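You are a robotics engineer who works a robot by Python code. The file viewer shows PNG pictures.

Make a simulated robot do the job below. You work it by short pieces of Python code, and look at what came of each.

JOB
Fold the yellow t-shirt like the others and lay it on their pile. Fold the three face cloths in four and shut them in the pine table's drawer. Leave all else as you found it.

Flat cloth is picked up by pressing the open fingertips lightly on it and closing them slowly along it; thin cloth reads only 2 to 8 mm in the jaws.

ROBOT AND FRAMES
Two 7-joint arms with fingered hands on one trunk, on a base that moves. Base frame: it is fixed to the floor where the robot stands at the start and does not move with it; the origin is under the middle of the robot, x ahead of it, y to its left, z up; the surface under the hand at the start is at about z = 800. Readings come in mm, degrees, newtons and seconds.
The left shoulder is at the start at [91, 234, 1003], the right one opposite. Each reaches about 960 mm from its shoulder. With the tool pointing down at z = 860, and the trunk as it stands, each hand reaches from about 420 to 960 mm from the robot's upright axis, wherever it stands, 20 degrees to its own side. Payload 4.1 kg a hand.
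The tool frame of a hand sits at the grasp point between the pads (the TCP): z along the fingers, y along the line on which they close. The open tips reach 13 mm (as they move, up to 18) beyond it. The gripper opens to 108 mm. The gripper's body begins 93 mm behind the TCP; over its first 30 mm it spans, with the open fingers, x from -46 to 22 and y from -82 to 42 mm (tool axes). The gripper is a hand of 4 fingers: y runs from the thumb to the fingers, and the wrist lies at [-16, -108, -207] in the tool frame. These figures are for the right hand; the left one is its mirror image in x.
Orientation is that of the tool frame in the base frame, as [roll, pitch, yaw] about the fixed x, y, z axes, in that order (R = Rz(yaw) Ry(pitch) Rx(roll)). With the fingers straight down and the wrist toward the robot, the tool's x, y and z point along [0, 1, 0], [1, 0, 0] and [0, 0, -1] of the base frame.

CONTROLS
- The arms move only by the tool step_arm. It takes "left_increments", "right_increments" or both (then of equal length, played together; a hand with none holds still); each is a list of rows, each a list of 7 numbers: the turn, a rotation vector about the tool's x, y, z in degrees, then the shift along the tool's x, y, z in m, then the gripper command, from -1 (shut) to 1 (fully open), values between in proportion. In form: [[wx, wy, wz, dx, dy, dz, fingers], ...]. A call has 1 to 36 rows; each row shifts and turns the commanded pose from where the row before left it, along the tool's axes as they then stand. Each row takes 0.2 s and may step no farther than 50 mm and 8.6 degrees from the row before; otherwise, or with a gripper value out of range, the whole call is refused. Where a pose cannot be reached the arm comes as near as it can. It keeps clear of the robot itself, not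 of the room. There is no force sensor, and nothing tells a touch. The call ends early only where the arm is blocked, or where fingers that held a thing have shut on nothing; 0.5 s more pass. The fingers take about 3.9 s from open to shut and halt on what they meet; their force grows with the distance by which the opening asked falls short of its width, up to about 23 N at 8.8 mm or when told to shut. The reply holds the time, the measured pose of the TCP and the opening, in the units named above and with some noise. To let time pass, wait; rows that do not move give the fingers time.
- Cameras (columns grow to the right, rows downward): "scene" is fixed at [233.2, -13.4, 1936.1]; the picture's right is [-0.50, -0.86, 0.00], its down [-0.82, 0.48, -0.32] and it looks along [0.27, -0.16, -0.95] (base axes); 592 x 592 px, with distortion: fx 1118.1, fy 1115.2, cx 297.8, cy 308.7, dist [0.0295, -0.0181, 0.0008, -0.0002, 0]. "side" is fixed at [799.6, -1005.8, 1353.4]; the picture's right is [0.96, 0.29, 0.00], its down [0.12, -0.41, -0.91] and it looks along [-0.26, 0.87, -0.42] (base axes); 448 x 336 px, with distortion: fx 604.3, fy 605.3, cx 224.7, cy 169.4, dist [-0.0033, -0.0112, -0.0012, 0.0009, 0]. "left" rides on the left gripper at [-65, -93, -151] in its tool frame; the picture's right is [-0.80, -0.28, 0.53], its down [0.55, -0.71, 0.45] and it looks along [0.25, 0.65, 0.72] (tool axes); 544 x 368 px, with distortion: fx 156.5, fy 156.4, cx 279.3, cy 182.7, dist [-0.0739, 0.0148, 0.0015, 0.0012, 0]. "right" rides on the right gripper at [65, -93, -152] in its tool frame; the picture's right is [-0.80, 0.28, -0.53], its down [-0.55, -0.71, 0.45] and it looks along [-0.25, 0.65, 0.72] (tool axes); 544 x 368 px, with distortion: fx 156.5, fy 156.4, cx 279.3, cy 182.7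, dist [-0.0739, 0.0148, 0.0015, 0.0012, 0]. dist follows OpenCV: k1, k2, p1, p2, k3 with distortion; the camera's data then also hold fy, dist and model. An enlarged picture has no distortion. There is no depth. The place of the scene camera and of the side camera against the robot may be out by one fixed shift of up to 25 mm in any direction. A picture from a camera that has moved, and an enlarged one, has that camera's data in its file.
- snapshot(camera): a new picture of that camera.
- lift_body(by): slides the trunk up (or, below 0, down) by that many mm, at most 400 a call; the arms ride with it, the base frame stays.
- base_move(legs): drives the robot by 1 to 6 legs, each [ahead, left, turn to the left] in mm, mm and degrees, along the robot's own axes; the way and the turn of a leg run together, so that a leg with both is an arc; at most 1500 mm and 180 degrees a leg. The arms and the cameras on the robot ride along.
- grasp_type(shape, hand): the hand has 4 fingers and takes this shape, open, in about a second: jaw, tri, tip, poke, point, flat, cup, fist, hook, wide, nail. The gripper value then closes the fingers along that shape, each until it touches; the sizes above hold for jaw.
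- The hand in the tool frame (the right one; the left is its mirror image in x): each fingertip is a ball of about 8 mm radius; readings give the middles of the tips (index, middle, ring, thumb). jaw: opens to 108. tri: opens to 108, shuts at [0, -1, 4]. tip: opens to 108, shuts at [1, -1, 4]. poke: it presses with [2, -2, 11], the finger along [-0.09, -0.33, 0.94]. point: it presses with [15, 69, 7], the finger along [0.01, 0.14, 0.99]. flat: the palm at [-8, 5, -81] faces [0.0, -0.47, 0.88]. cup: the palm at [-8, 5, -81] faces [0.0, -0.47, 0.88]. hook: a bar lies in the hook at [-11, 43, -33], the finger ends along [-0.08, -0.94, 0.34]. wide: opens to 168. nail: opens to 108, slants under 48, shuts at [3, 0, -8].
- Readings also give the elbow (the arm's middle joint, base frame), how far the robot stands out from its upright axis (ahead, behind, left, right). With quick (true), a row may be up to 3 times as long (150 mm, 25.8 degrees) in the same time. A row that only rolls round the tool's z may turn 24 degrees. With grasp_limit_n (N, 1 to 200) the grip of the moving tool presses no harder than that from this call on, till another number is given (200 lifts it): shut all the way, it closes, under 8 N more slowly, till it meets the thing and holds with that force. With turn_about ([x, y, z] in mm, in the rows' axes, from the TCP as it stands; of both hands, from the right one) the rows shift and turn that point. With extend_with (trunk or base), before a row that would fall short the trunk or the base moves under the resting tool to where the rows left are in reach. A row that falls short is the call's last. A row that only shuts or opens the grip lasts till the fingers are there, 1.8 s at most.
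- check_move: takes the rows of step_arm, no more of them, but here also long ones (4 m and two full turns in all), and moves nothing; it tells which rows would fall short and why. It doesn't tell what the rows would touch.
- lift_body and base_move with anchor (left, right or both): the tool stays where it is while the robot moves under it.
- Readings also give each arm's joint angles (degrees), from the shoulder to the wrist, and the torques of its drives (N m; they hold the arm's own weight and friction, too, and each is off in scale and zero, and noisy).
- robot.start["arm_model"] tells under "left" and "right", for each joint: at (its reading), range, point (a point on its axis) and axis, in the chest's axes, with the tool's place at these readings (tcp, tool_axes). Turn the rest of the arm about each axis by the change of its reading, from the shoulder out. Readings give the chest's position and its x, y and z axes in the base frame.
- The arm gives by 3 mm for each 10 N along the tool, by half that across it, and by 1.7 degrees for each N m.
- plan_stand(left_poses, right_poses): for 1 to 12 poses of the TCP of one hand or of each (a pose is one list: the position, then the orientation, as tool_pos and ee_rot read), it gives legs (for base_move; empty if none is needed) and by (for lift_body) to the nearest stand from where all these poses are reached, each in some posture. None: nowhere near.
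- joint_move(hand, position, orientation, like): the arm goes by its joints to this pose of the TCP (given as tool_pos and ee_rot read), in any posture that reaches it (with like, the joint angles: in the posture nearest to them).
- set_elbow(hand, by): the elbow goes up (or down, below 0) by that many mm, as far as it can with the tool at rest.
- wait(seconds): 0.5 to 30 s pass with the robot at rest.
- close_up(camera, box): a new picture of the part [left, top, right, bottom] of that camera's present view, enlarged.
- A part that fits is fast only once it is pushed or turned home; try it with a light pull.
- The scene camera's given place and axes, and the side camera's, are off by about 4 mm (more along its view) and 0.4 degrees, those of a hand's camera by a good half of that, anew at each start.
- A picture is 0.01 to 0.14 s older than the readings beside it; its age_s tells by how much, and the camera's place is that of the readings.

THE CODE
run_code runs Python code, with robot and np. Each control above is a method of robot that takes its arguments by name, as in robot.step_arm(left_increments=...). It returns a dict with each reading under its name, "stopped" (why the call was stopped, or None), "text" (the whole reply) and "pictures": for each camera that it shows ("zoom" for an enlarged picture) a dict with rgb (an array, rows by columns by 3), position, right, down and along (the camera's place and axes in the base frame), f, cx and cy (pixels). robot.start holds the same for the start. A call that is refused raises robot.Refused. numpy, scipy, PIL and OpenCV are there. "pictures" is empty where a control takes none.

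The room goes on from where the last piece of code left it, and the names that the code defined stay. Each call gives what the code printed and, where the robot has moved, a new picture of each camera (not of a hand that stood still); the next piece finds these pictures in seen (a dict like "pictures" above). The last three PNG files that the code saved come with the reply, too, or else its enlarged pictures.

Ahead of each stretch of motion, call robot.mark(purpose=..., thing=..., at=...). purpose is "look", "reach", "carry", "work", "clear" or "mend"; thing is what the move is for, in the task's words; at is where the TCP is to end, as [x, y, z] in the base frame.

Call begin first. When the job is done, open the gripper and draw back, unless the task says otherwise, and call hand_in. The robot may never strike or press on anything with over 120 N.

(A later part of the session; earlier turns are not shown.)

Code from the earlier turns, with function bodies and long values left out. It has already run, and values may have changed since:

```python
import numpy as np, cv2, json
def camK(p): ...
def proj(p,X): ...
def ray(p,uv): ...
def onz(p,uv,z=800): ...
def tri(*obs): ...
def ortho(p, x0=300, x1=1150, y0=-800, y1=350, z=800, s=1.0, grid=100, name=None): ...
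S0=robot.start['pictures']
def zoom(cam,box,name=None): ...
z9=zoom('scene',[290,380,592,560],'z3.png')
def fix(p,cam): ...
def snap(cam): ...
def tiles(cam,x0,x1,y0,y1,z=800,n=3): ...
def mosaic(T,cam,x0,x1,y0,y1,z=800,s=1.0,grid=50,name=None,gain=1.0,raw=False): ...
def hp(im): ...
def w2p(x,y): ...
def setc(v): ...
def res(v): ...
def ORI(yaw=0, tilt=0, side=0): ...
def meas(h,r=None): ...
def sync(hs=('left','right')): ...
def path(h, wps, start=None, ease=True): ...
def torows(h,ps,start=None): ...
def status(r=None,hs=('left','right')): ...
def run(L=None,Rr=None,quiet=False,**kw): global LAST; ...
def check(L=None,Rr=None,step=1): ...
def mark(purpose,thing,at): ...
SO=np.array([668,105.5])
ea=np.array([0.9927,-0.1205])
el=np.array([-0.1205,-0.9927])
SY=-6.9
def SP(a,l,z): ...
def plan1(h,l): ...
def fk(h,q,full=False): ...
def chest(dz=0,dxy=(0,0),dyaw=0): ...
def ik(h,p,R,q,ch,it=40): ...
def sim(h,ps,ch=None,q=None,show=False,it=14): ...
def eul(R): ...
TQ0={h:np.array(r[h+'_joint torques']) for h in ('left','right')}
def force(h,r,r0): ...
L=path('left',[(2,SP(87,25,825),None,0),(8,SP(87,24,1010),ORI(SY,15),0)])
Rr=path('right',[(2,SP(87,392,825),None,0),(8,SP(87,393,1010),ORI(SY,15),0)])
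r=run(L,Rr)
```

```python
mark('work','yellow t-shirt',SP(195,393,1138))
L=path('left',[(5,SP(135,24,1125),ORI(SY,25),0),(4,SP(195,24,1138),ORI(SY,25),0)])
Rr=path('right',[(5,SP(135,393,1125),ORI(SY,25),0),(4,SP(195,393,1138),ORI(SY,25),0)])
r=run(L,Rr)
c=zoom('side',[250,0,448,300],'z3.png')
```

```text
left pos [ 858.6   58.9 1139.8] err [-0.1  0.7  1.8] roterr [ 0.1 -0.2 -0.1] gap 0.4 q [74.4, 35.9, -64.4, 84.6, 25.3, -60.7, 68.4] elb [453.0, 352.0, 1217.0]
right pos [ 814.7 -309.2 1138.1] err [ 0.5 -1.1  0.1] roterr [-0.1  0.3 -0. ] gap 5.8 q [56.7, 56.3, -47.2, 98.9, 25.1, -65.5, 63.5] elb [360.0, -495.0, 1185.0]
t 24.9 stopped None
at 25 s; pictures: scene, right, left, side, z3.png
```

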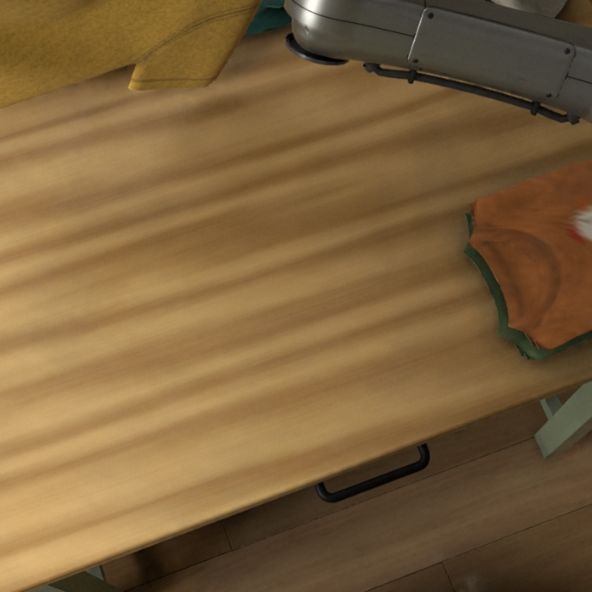

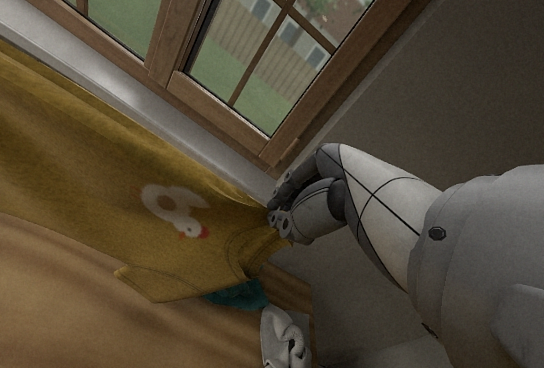

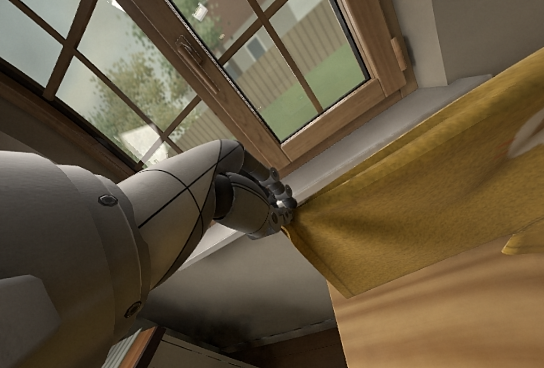

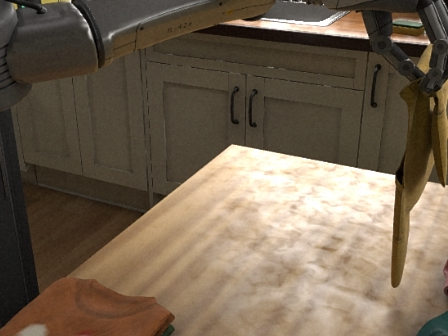

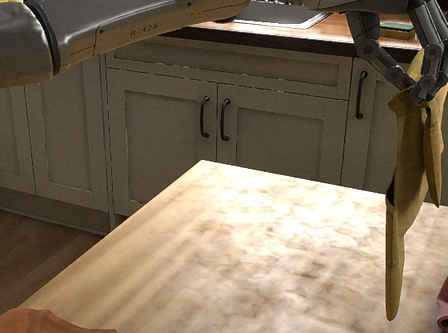

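```python
mark('work','yellow t-shirt',SP(-165,392,822))
L=path('left',[(3,SP(158,25,1102),None,0),(11,SP(-120,25,852),None,0),(3,SP(-165,25,822),ORI(SY,25),0)])
Rr=path('right',[(3,SP(158,392,1102),None,0),(11,SP(-120,392,852),None,0),(3,SP(-165,392,822),ORI(SY,25),0)])
r=run(L,Rr)
c=zoom('side',[130,130,430,336],'z3.png')
```

```text
left pos [500.7 101.1 823.3] err [-0.5  0.5  1.3] roterr [ 0.1 -0.3 -0. ] gap 0.4 q [27.4, 43.3, -83.0, 119.3, -32.5, -75.4, 95.3] elb [248.0, 466.0, 999.0]
right pos [ 457.1 -263.3  822. ] err [0.1 0.5 0. ] roterr [ 0. -0. -0.] gap 5.6 q [0.6, 54.4, -59.0, 125.0, -39.1, -67.4, 93.7] elb [90.0, -535.0, 1012.0]
t 29.0 stopped None
at 29 s; pictures: scene, right, left, side, z3.png
```

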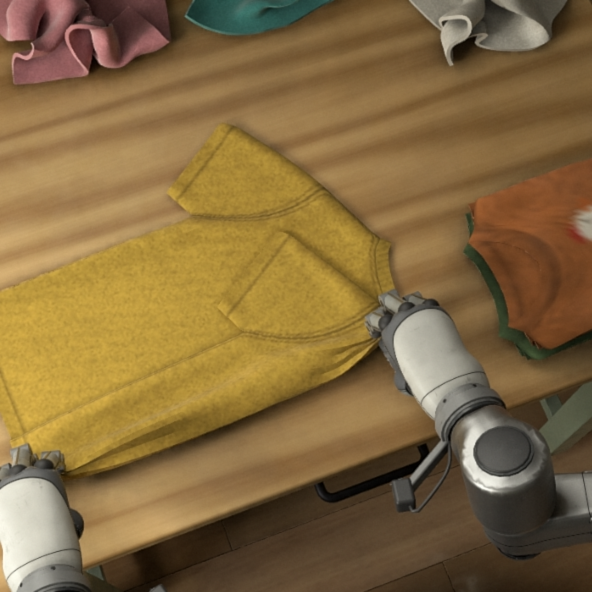

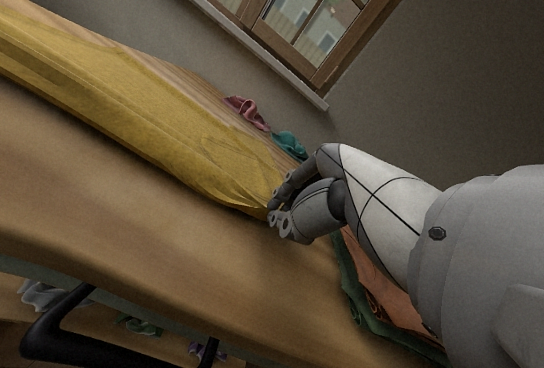

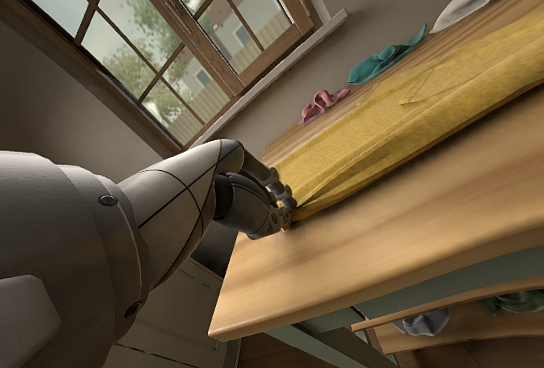

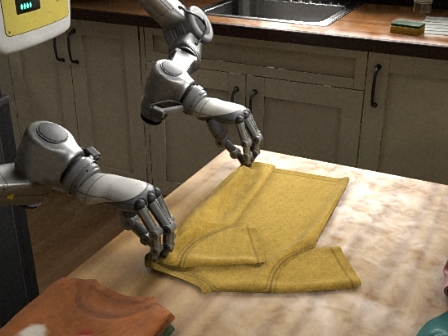

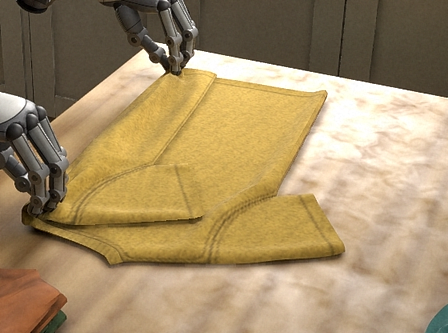

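```python
U1=zoom('right',[0,230,260,368],'z1.png');U2=zoom('left',[280,230,544,368],'z2.png')
UR=snap('right');UL=snap('left')
T=tiles('scene',380,850,-380,180,n=2);mosaic(T,'scene',380,850,-380,180,z=806,s=1.8,name='z3.png')
print(UR['position'],UL['position'])
```

```text
[ 317.6 -181.3  919.9] [346.1  54.9 920.2]
at 29 s; pictures: z1.png, z2.png, z3.png
```

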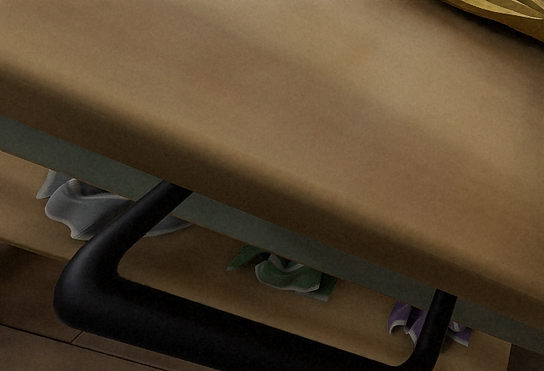

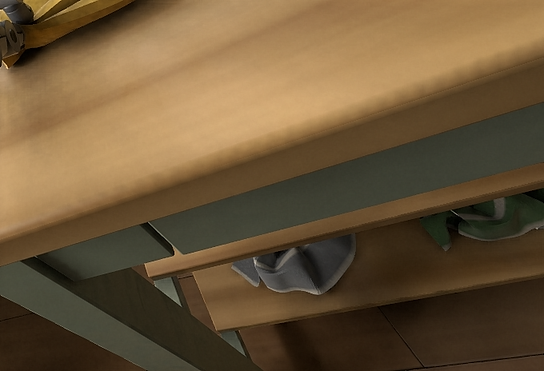

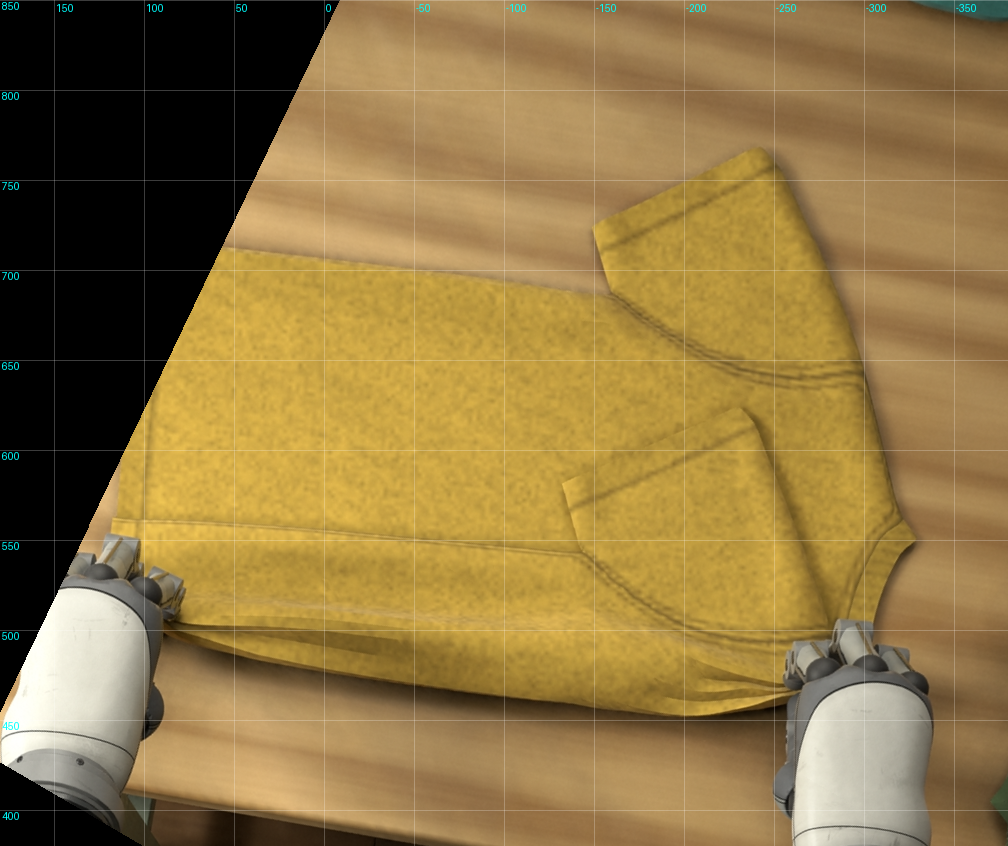

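```python
mark('clear','yellow t-shirt',SP(-150,392,900))
L=path('left',[(7,SP(-178,25,828),None,38),(3,SP(-200,22,865),None,44),(4,SP(-150,25,930),ORI(SY,10),44)])
Rr=path('right',[(7,SP(-178,392,828),None,38),(3,SP(-200,395,865),None,44),(4,SP(-150,392,930),ORI(SY,10),44)])
print(sim('left',L),sim('right',Rr))
r=run(L,Rr)
T=tiles('scene',380,850,-380,180,n=2);mosaic(T,'scene',380,850,-380,180,z=806,s=1.8,name='z3.png')
c=zoom('side',[130,130,430,336],'z2.png')
```

```text
(np.float64(0.0), array([ 24.,  43., -83., 119., -33., -91.,  79.]), array([ 37.,  44., -68., 135.,   4., -75.,  95.]), np.float64(12.0)) (np.float64(25.2), array([ -3.,  54., -59., 125., -40., -86.,  77.]), array([ 13.,  59., -48., 142.,   1., -67.,  94.]), np.float64(13.0))
left pos [516.2  99.5 931.6] err [0.1 0.7 1.6] roterr [-0.  -0.1 -0.1] gap 42.4 q [40.5, 45.4, -72.1, 136.1, 4.2, -90.5, 83.2] elb [320.0, 462.0, 1059.0]
right pos [ 472.4 -265.5  930.6] err [0.5 0.1 0.6] roterr [ 0.1  0.3 -0.1] gap 43.3 q [5.7, 47.5, -37.0, 144.0, -0.6, -89.8, 63.2] elb [131.0, -507.0, 989.0]
t 33.2 stopped None
at 33 s; pictures: scene, right, left, side, z3.png, z2.png
```

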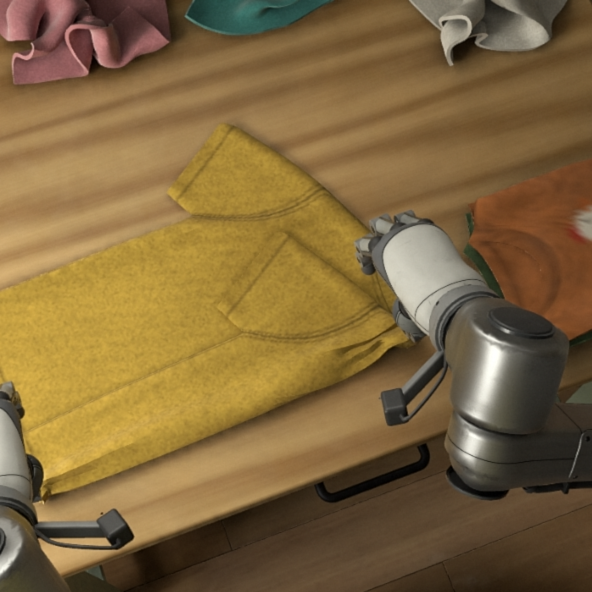

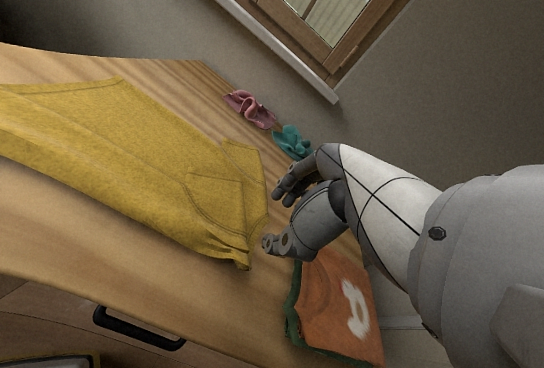

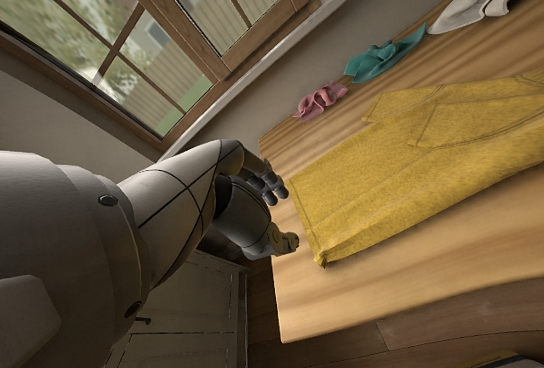

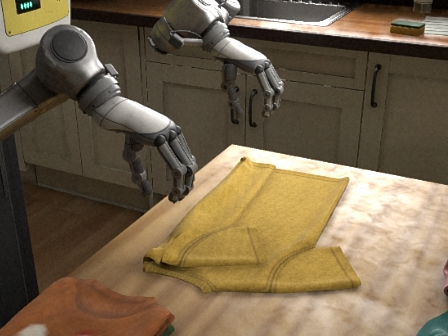

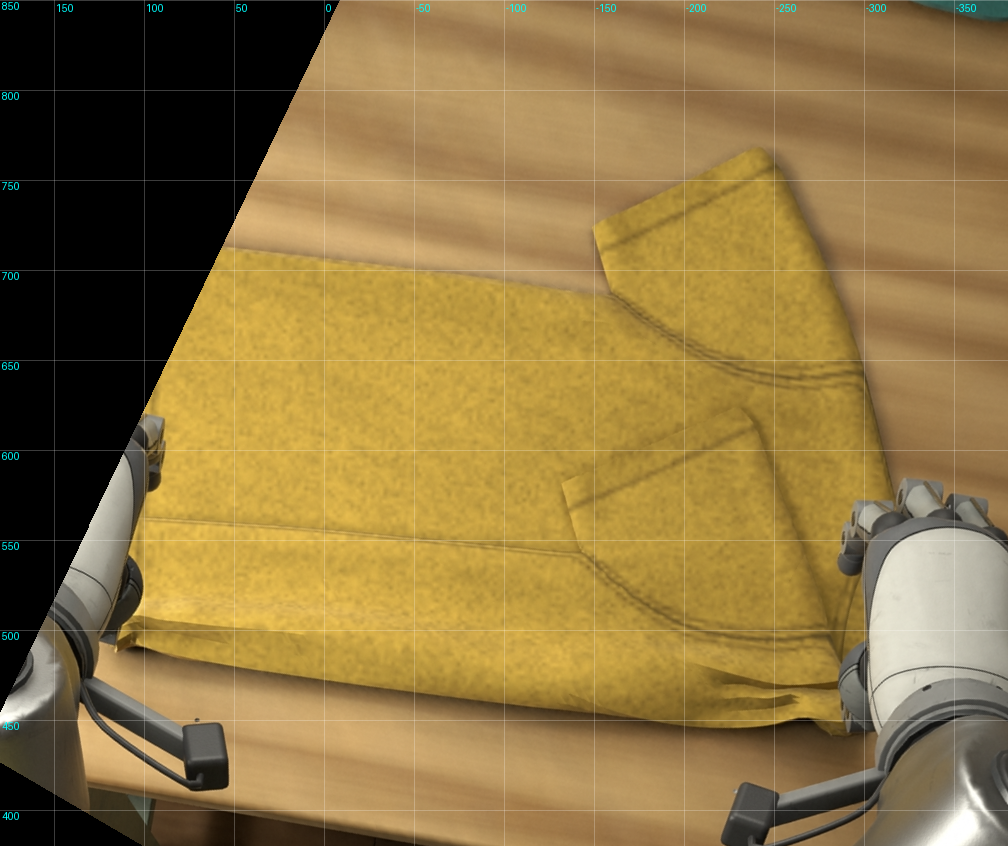

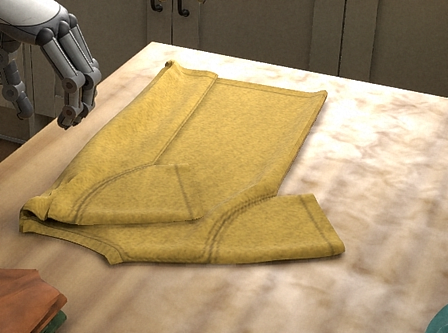

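```python
c=zoom('right',[190,200,280,290],'z1.png');b=zoom('left',[280,160,380,280],'z2.png')
TL=tiles('left',420,800,-100,200,n=3);mosaic(TL,'left',420,800,-100,200,z=805,s=2.2,name='z3.png')
HR=zoom('right',[70,280,210,368]);HR2=snap('right')
```

```text
at 33 s; pictures: z1.png, z2.png, z3.png
```

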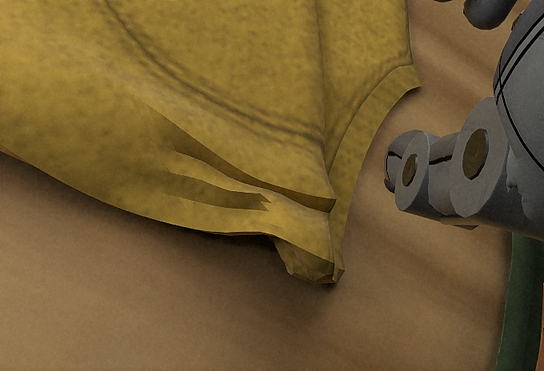

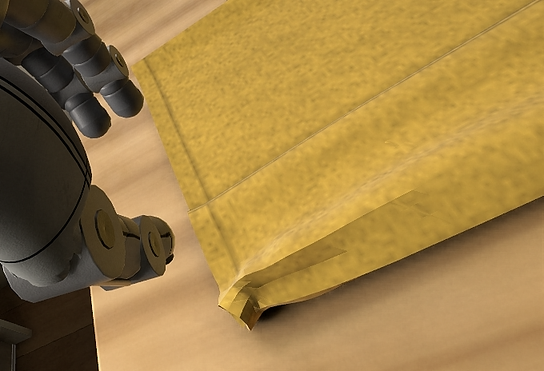

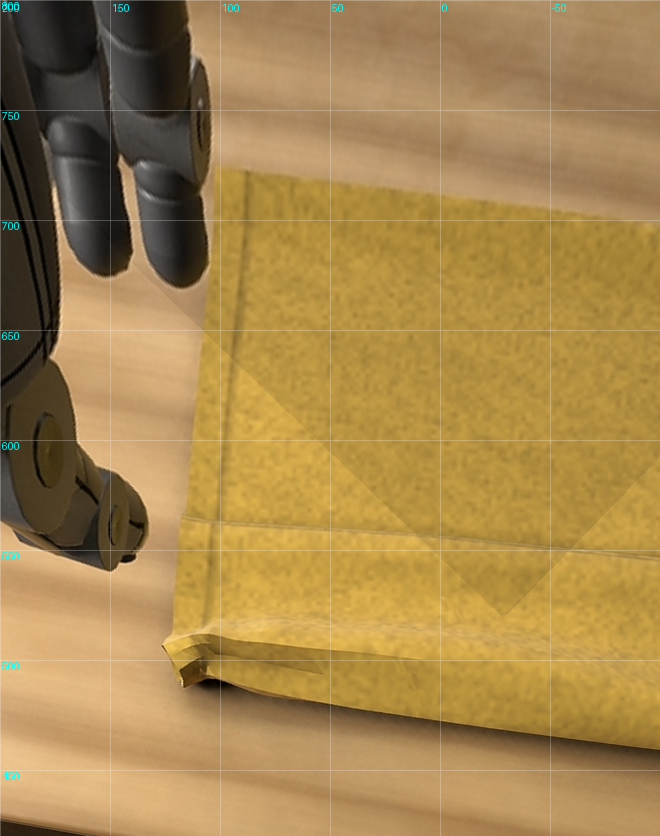

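```python
def toSP(x,y): 
    d=np.array([x,y])-SO; return round(float(d@ea),1),round(float(d@el),1)
print(toSP(724,102),toSP(712,55),toSP(768,-241))
mark('reach','yellow t-shirt',SP(89,320,811))
L=path('left',[(7,SP(27,22,850),ORI(SY,1.2),26),(3,SP(27,22,811),None,26)])
Rr=path('right',[(7,SP(101,320,850),ORI(SY,1.2),26),(3,SP(101,320,811),None,26)])
L+=path('left',[(8,SP(16,22,811),None,0),(2,None,None,0)],start=L[-1],ease=False)
Rr+=path('right',[(8,SP(90,320,811),None,0),(2,None,None,0)],start=Rr[-1],ease=False)
r=run(L,Rr)
for h in('left','right'): print(r[h+'_fingertips'])
a=zoom('left',[240,150,340,280],'z1.png');b=zoom('right',[210,150,330,280],'z2.png');c=zoom('side',[250,140,400,320],'z3.png')
```

```text
(56.0, -3.3) (49.8, 44.8) (141.0, 331.9)
Traceback (most recent call last):
  File "code23", line 10, in <module>
    r=run(L,Rr)
  File "code9", line 49, in run
    assert np.linalg.norm(a[:,:3],axis=1).max()<=8.6*m and np.linalg.norm(a[:,3:6],axis=1).max()<=0.05*m,(h,np.linalg.norm(a[:,:3],axis=1).max(),np.linalg.norm(a[:,3:6],axis=1).max())
           ^^^^^^^^^^^^^^^^^^^^^^^^^^^^^^^^^^^^^^^^^^^^^^^^^^^^^^^^^^^^^^^^^^^^^^^^^^^^^^^^^^^^^^^^^^^^^
AssertionError: ('right', np.float64(1.8728780436319137), np.float64(0.05731504362724321))
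at 33 s; pictures: none, as the robot has not moved
```

```python
mark('reach','yellow t-shirt',SP(89,320,811))
L=path('left',[(10,SP(24,21,845),ORI(SY,1.2),26),(3,SP(24,21,811),None,26)])
Rr=path('right',[(10,SP(100,320,845),ORI(SY,1.2),26),(3,SP(100,320,811),None,26)])
L+=path('left',[(8,SP(14,21,811),None,0),(2,None,None,0)],start=L[-1],ease=False)
Rr+=path('right',[(8,SP(90,320,811),None,0),(2,None,None,0)],start=Rr[-1],ease=False)
r=run(L,Rr)
for h in('left','right'): print(r[h+'_fingertips'])
a=zoom('left',[240,150,340,280],'z1.png');b=zoom('right',[210,150,330,280],'z2.png');c=zoom('side',[250,140,400,320],'z3.png')
```

```text
left pos [679.5  83.9 813.9] err [0.1 0.9 2.9] roterr [-0.1 -0.1 -0.1] gap 5.4 q [47.4, 34.2, -70.4, 94.6, 19.3, -64.6, 72.4] elb [369.0, 390.0, 1054.0]
right pos [ 720.1 -222.5  813.3] err [1.3 0.5 2.3] roterr [ 0.2 -0.2 -0. ] gap 6.8 q [33.0, 30.4, -41.1, 87.9, 13.7, -68.9, 54.8] elb [307.9, -392.0, 990.0]
t 38.3 stopped None
[[-8.9, 10.7, 3.6], [8.7, 8.6, 3.4], [27.3, 5.9, -0.3], [-2.0, -2.6, 0.0]]
[[7.8, 11.0, 3.9], [-11.1, 6.9, 1.8], [-27.2, 5.5, -0.1], [2.9, -1.3, -1.3]]
at 39 s; pictures: scene, right, left, side, z1.png, z2.png, z3.png
```

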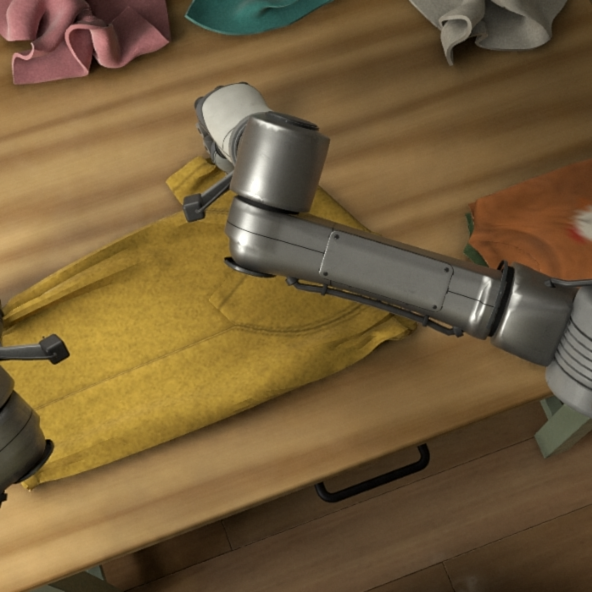

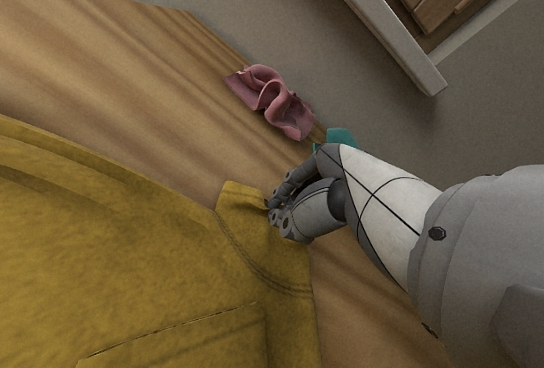

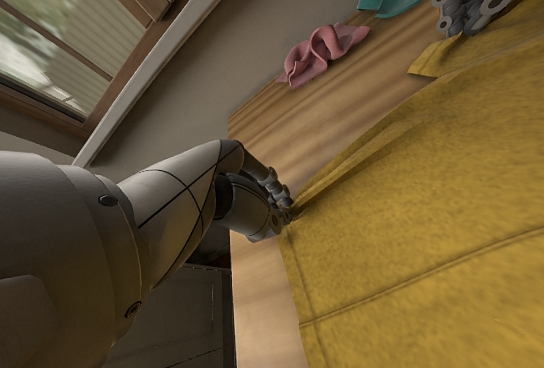

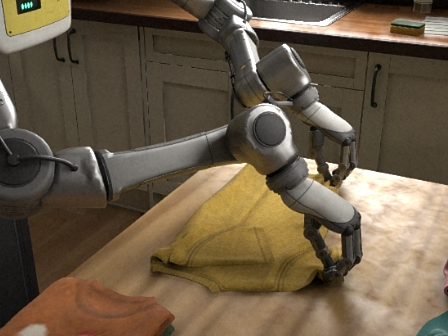

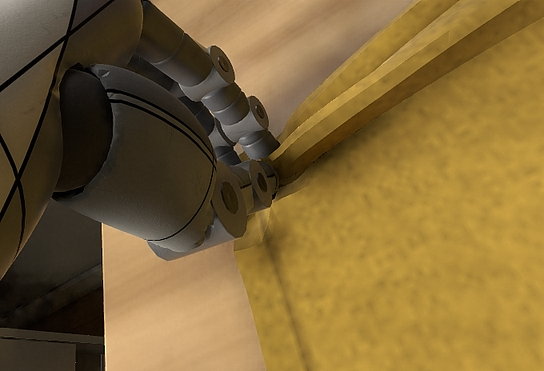

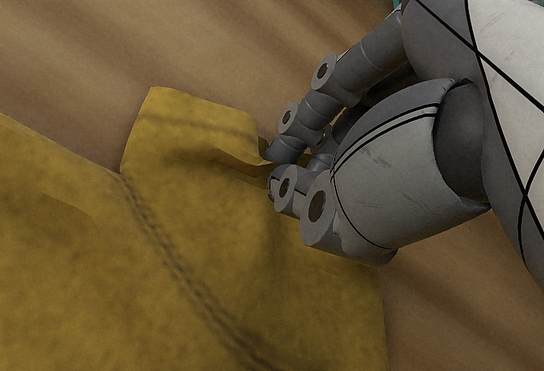

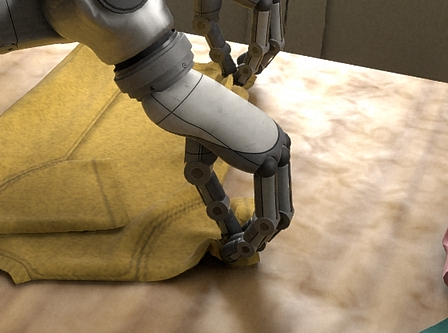

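```python
mark('work','yellow t-shirt',SP(-112,320,828))
L=path('left',[(4,SP(6,21,832),ORI(SY,8),0),(4,SP(-14,21,840),ORI(SY,16),0),(6,SP(-40,21,824),ORI(SY,28),0)])
Rr=path('right',[(4,SP(62,320,865),ORI(SY,8),0),(4,SP(-15,320,895),ORI(SY,16),0),(6,SP(-112,320,829),ORI(SY,28),0)])
r=run(L,Rr)
T=tiles('scene',380,850,-380,180,n=2);mosaic(T,'scene',380,850,-380,180,z=808,s=1.8,name='z3.png')
c=zoom('side',[130,130,430,336],'z2.png');a=zoom('left',[240,120,400,280],'z1.png')
```

```text
left pos [625.5  89.9 825.4] err [-0.3  0.4  1.4] roterr [-0.3  0.  -0. ] gap 2.8 q [30.8, 36.7, -70.8, 102.6, -26.8, -61.0, 90.4] elb [280.0, 426.0, 991.0]
right pos [ 518.5 -198.7  828.5] err [ 0.2 -0.  -0.5] roterr [-0.1  0.2 -0.2] gap 0.0 q [1.2, 34.4, -49.2, 117.8, -39.1, -65.5, 76.4] elb [99.0, -436.0, 928.0]
t 42.0 stopped None
at 43 s; pictures: scene, right, left, side, z3.png, z2.png, z1.png
```

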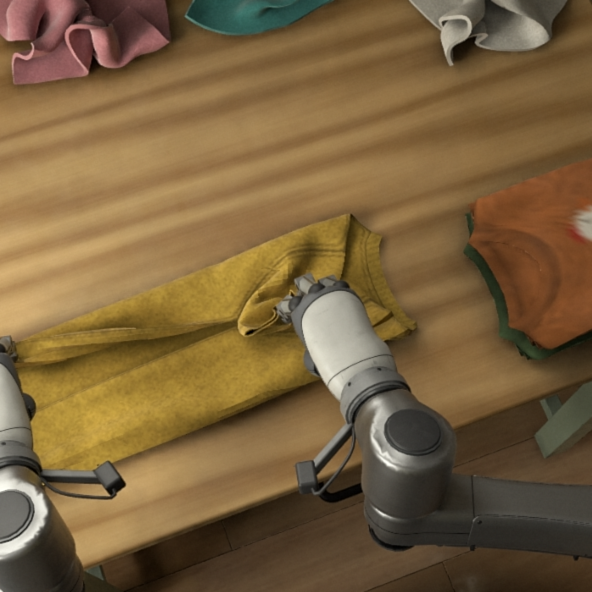

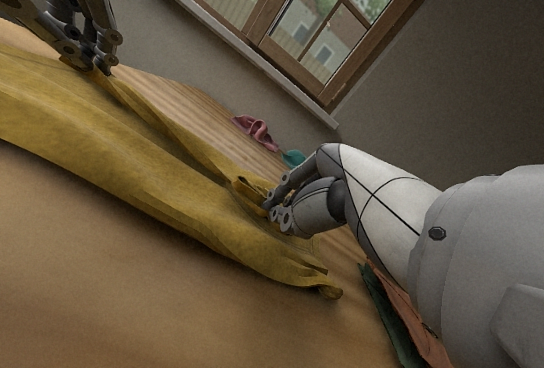

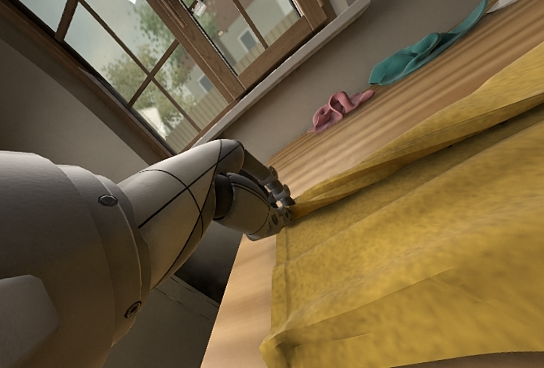

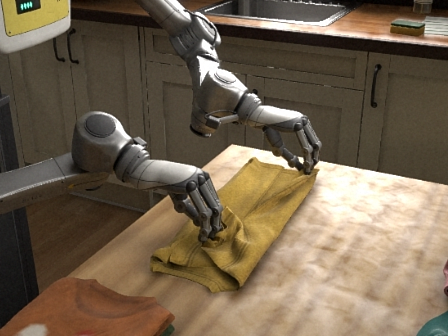

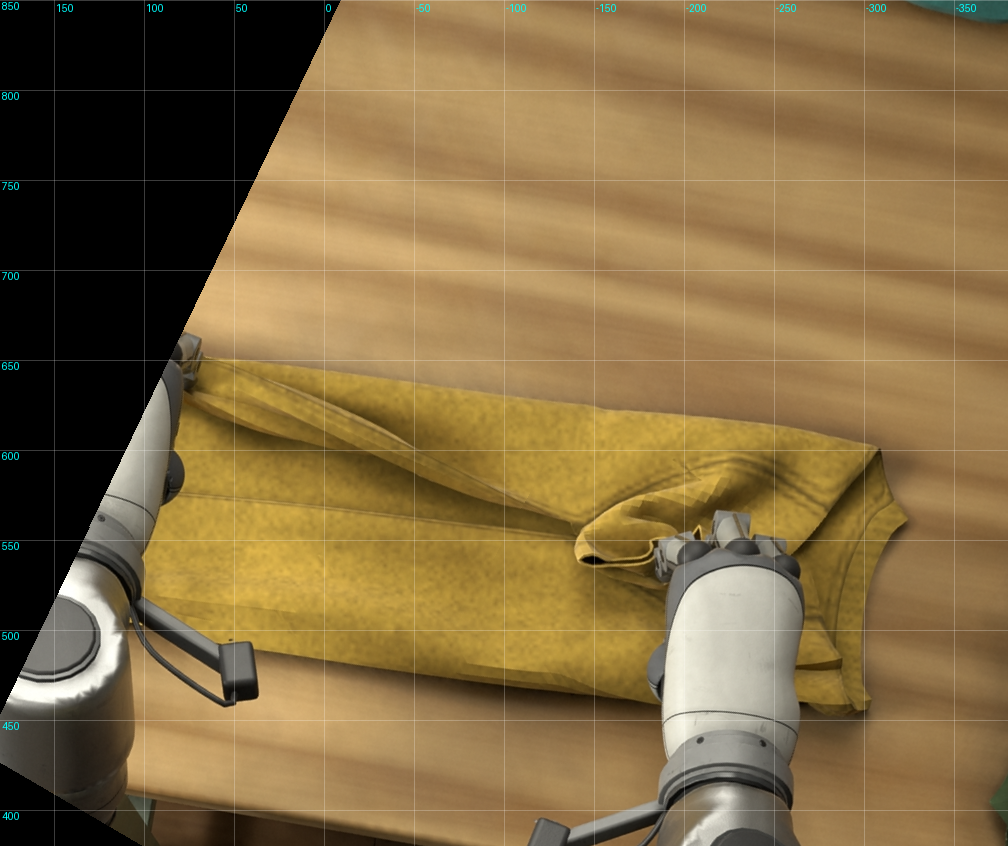

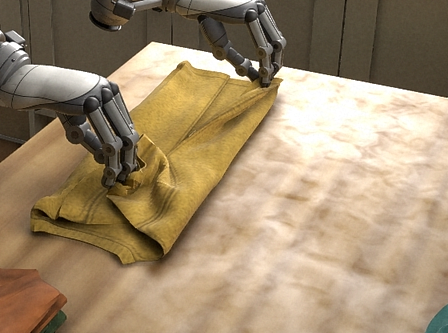

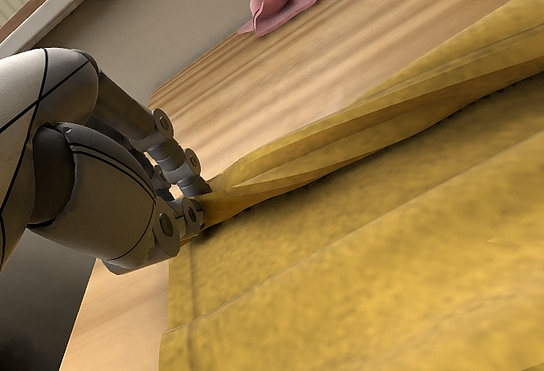

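```python
mark('clear','yellow t-shirt',SP(-140,320,880))
L=path('left',[(6,SP(-50,21,832),None,28),(4,SP(-66,15,880),ORI(SY,22),30)])
Rr=path('right',[(6,SP(-124,320,838),None,28),(4,SP(-142,325,890),ORI(SY,22),30)])
r=run(L,Rr)
T=tiles('scene',380,750,-380,180,n=2);mosaic(T,'scene',380,750,-380,180,z=808,s=1.8,name='z3.png')
c=zoom('side',[130,130,370,320],'z2.png');a=zoom('left',[240,120,400,280],'z1.png')
```

```text
left pos [601.3  98.9 880.6] err [0.6 0.3 0.6] roterr [-0.  -0.  -0.1] gap 29.5 q [34.5, 41.3, -69.6, 116.6, -13.0, -71.5, 82.7] elb [296.0, 448.0, 1020.0]
right pos [ 489.5 -200.3  889.4] err [ 1.6 -0.3 -0.6] roterr [-0.1  0.  -0.1] gap 29.4 q [3.4, 36.1, -48.5, 132.8, -27.8, -80.1, 66.2] elb [114.0, -445.0, 935.0]
t 46.2 stopped None
at 46 s; pictures: scene, right, left, side, z3.png, z2.png, z1.png
```

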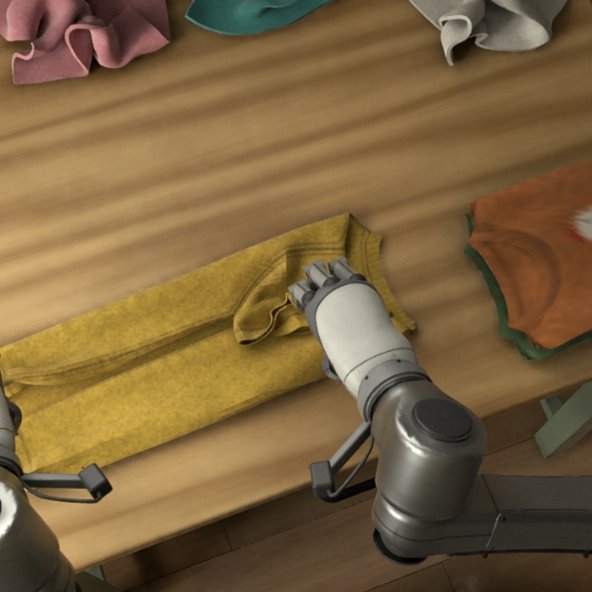

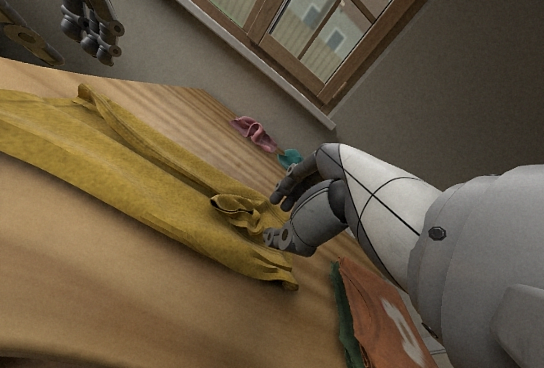

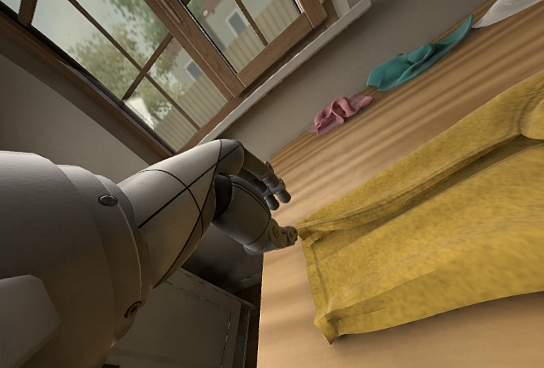

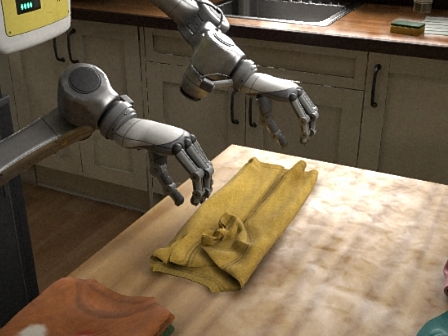

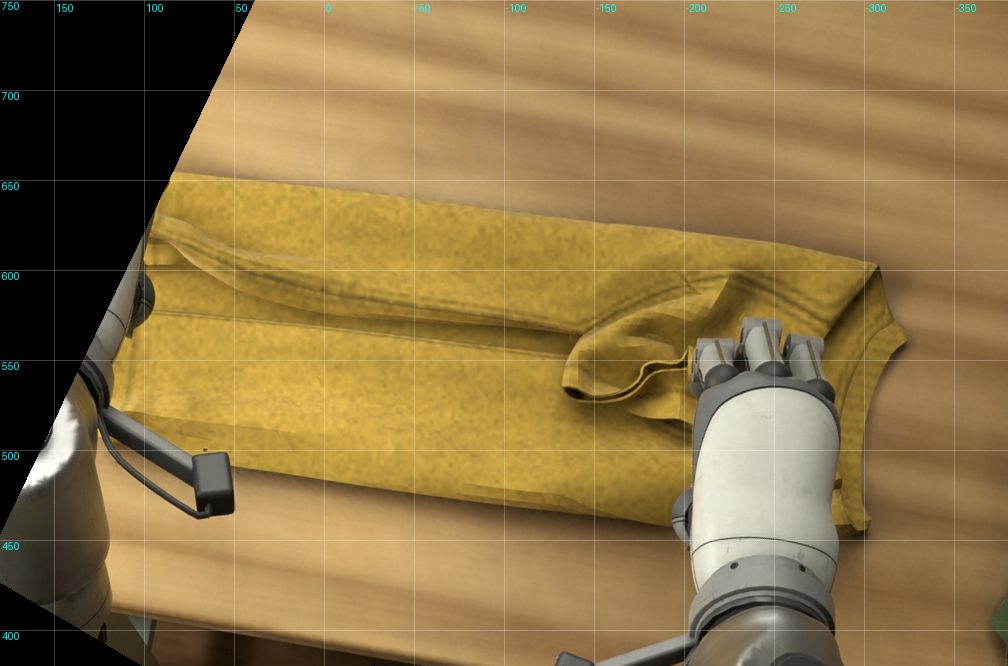

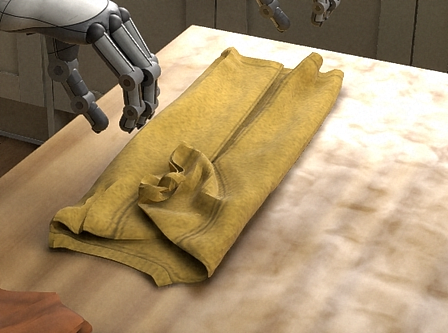

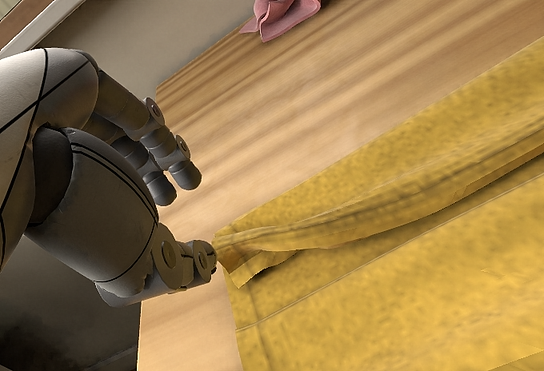

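```python
a=zoom('right',[190,170,310,270],'z1.png');c=zoom('side',[180,200,270,290],'z2.png');b=zoom('scene',[220,220,360,360],'z3.png')
```

```text
at 46 s; pictures: z1.png, z2.png, z3.png
```

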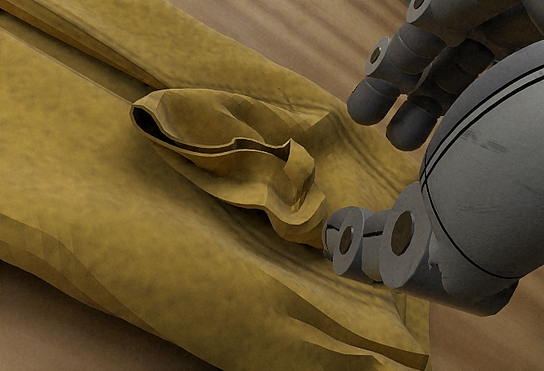

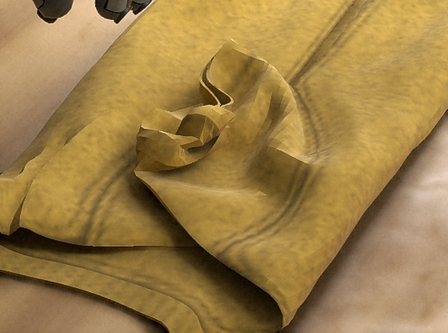

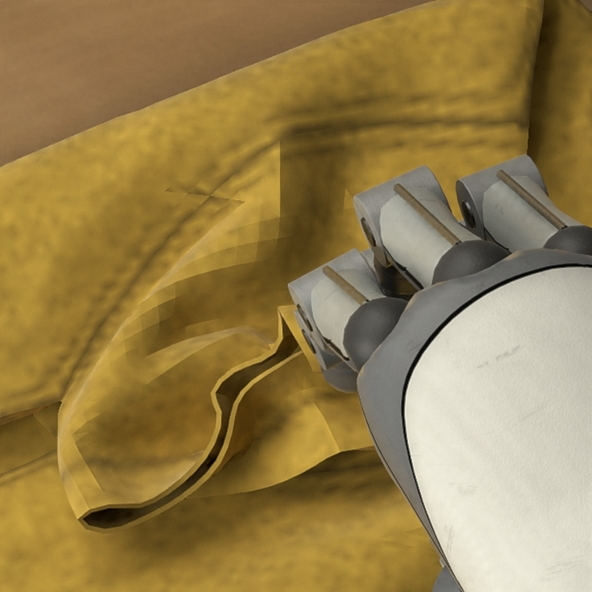

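```python
A,C,B=fix(a,'right'),fix(c,'side'),fix(b,'scene')
for o in [((A,(132,106)),(C,(228,41)),(B,(80,521))),((A,(290,140)),(C,(234,113)),(B,(281,307))),((A,(330,113)),(C,(313,162)),(B,(280,140))),((A,(236,141)),(C,(220,104)),(B,(213,394)))]:
    X,e=tri(*o);print(X,e,toSP(*X[:2]))
```

```text
[ 527.3 -129.5  829.9] [0.8, 0.5, 0.9] (-111.4, 250.2)
[ 549.3 -197.7  832.6] [1.5, 1.0, 1.4] (-81.3, 315.3)
[ 589.8 -220.5  827.9] [1.7, 2.0, 1.1] (-38.3, 333.0)
[ 539.2 -175.   824.7] [0.8, 2.8, 2.1] (-94.1, 294.0)
at 46 s; pictures: none, as the robot has not moved
```

```python
mark('work','yellow t-shirt',SP(-195,316,828))
L=path('left',[(6,SP(-12,22,850),ORI(SY,-3),12),(3,SP(-20,22,823),None,12),(11,SP(-100,22,822),None,12),(3,SP(-112,15,870),None,12)])
Rr=path('right',[(6,SP(-25,316,858),ORI(SY,-3),12),(3,SP(-40,316,830),None,12),(3,SP(-75,316,826),None,12),(8,SP(-185,316,826),None,12),(3,SP(-190,316,870),ORI(SY,5),12)])
print(sim('left',L),sim('right',Rr))
r=run(L,Rr)
T=tiles('scene',380,750,-380,180,n=2);mosaic(T,'scene',380,750,-380,180,z=808,s=1.8,name='z3.png')
c=zoom('side',[130,130,370,320],'z2.png');a=zoom('right',[190,130,330,260],'z1.png')
```

```text
(np.float64(0.0), array([ 36.,  35., -71., 100., -10., -82.,  70.]), array([ 49.,  43., -67., 122.,  26., -70.,  82.]), np.float64(10.0)) (np.float64(0.0), array([  5.,  33., -50., 112., -24., -95.,  57.]), array([ 25.,  36., -39., 138.,  14., -81.,  65.]), np.float64(11.0))
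left pos [555.1 104.4 870.6] err [0.1 0.3 0.6] roterr [-0.1  0.  -0. ] gap 11.9 q [41.8, 42.9, -67.6, 122.6, 20.8, -83.2, 76.5] elb [332.0, 447.0, 1057.0]
right pos [ 443.  -185.1  869.8] err [ 1.7  0.2 -0.2] roterr [-0.2  0.3 -0.1] gap 12.6 q [6.1, 34.2, -48.9, 138.2, -11.3, -95.9, 62.9] elb [133.0, -434.0, 931.0]
t 51.3 stopped None
at 51 s; pictures: scene, right, left, side, z3.png, z2.png, z1.png
```

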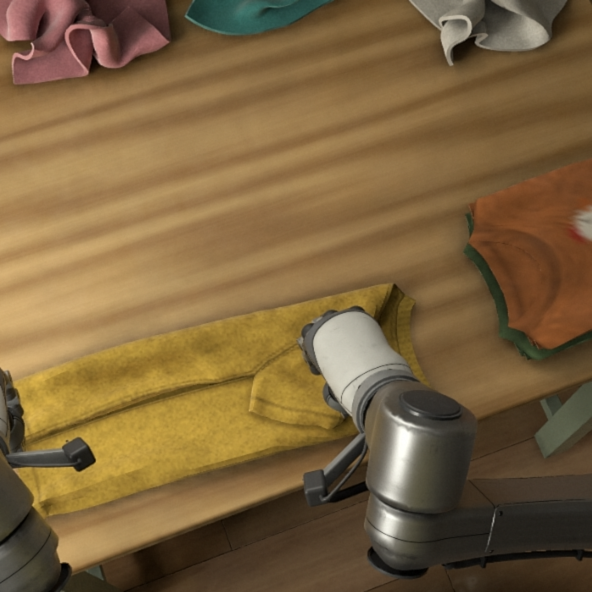

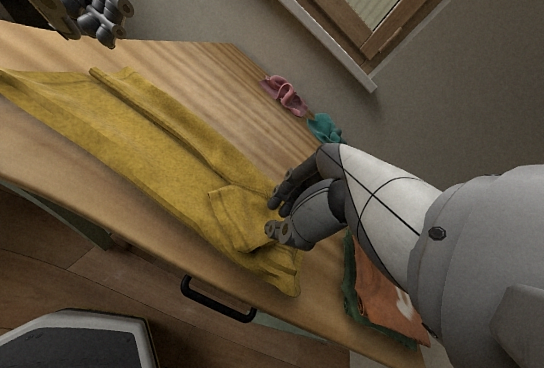

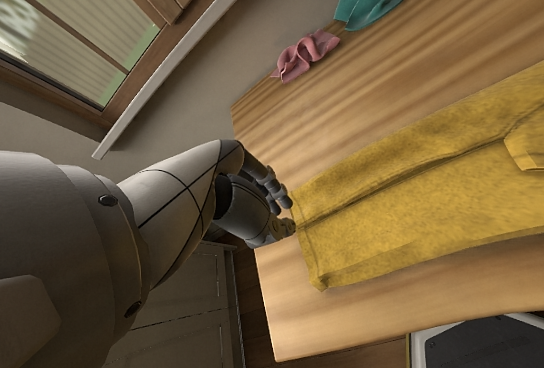

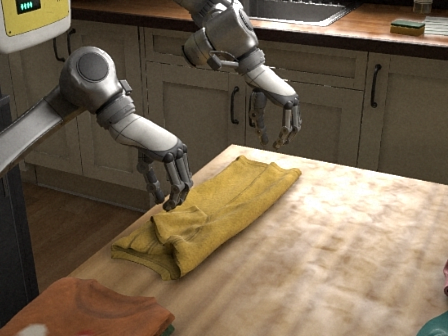

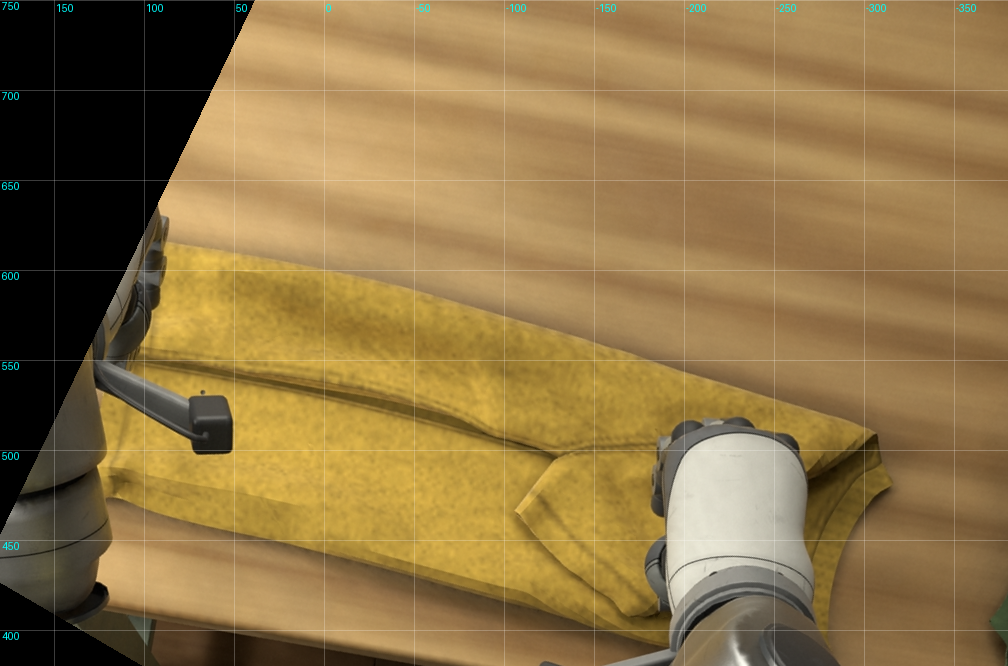

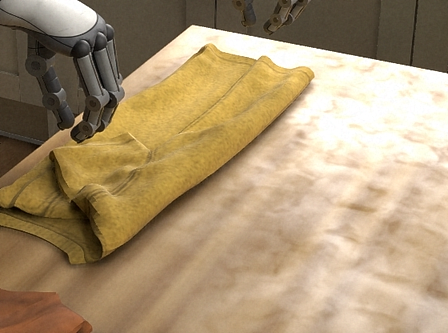

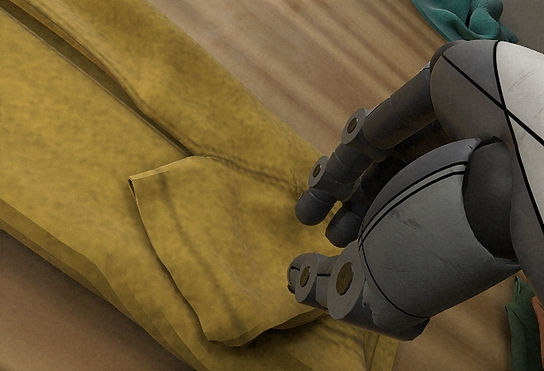

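```python
TR=tiles('right',330,680,-380,160,n=2);mosaic(TR,'right',330,680,-380,160,z=808,s=1.8,name='z1.png',gain=1.3)
TL=tiles('left',330,680,-380,180,n=2);mosaic(TL,'left',330,680,-380,180,z=808,s=1.8,name='z2.png')
sc=fix(S0['scene'],'scene');rr=fix(seen['right'],'right');ll=fix(seen['left'],'left')
for z in (0,40): print('foot',z,onz(sc,[(535,437),(546,458)],z))
print('base',onz(rr,[(65,310),(145,317),(158,365),(0,335)],250), onz(ll,[(412,332),(520,313)],250))
F9=fix(z9,'scene')
for uvs in [((74,351),(186,291),(326,497)),((264,285),(249,317),(0,0))]:
    print(tri((F9,uvs[0]),(rr,uvs[1])))
print(tri((F9,(74,351)),(fix(U1,'right'),(82,300))),tri((F9,(264,285)),(fix(U1,'right'),(420,372))))
h=zoom('right',[150,260,300,368],'z3.png')
```

```text
foot 0 [[ 355.9 -576.3    0. ]
 [ 315.7 -571.9    0. ]]
foot 40 [[ 352.9 -564.7   40. ]
 [ 313.6 -560.4   40. ]]
base [[ 273.4   81.8  250. ]
 [ 281.5 -109.2  250. ]
 [ 183.8 -207.1  250. ]
 [ 235.5  141.1  250. ]] [[ 268.2  114.   250. ]
 [ 220.4 -149.1  250. ]]
(array([ 355.3, -135.1,  767.7]), [1.0, 1.0])
(array([ 341.2, -249.3,  716.8]), [1.8, 1.8])
(array([ 360. , -139.6,  707.6]), [2.3, 2.3]) (array([ 337.2, -241.1,  754.5]), [1.6, 1.6])
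at 51 s; pictures: z1.png, z2.png, z3.png
```

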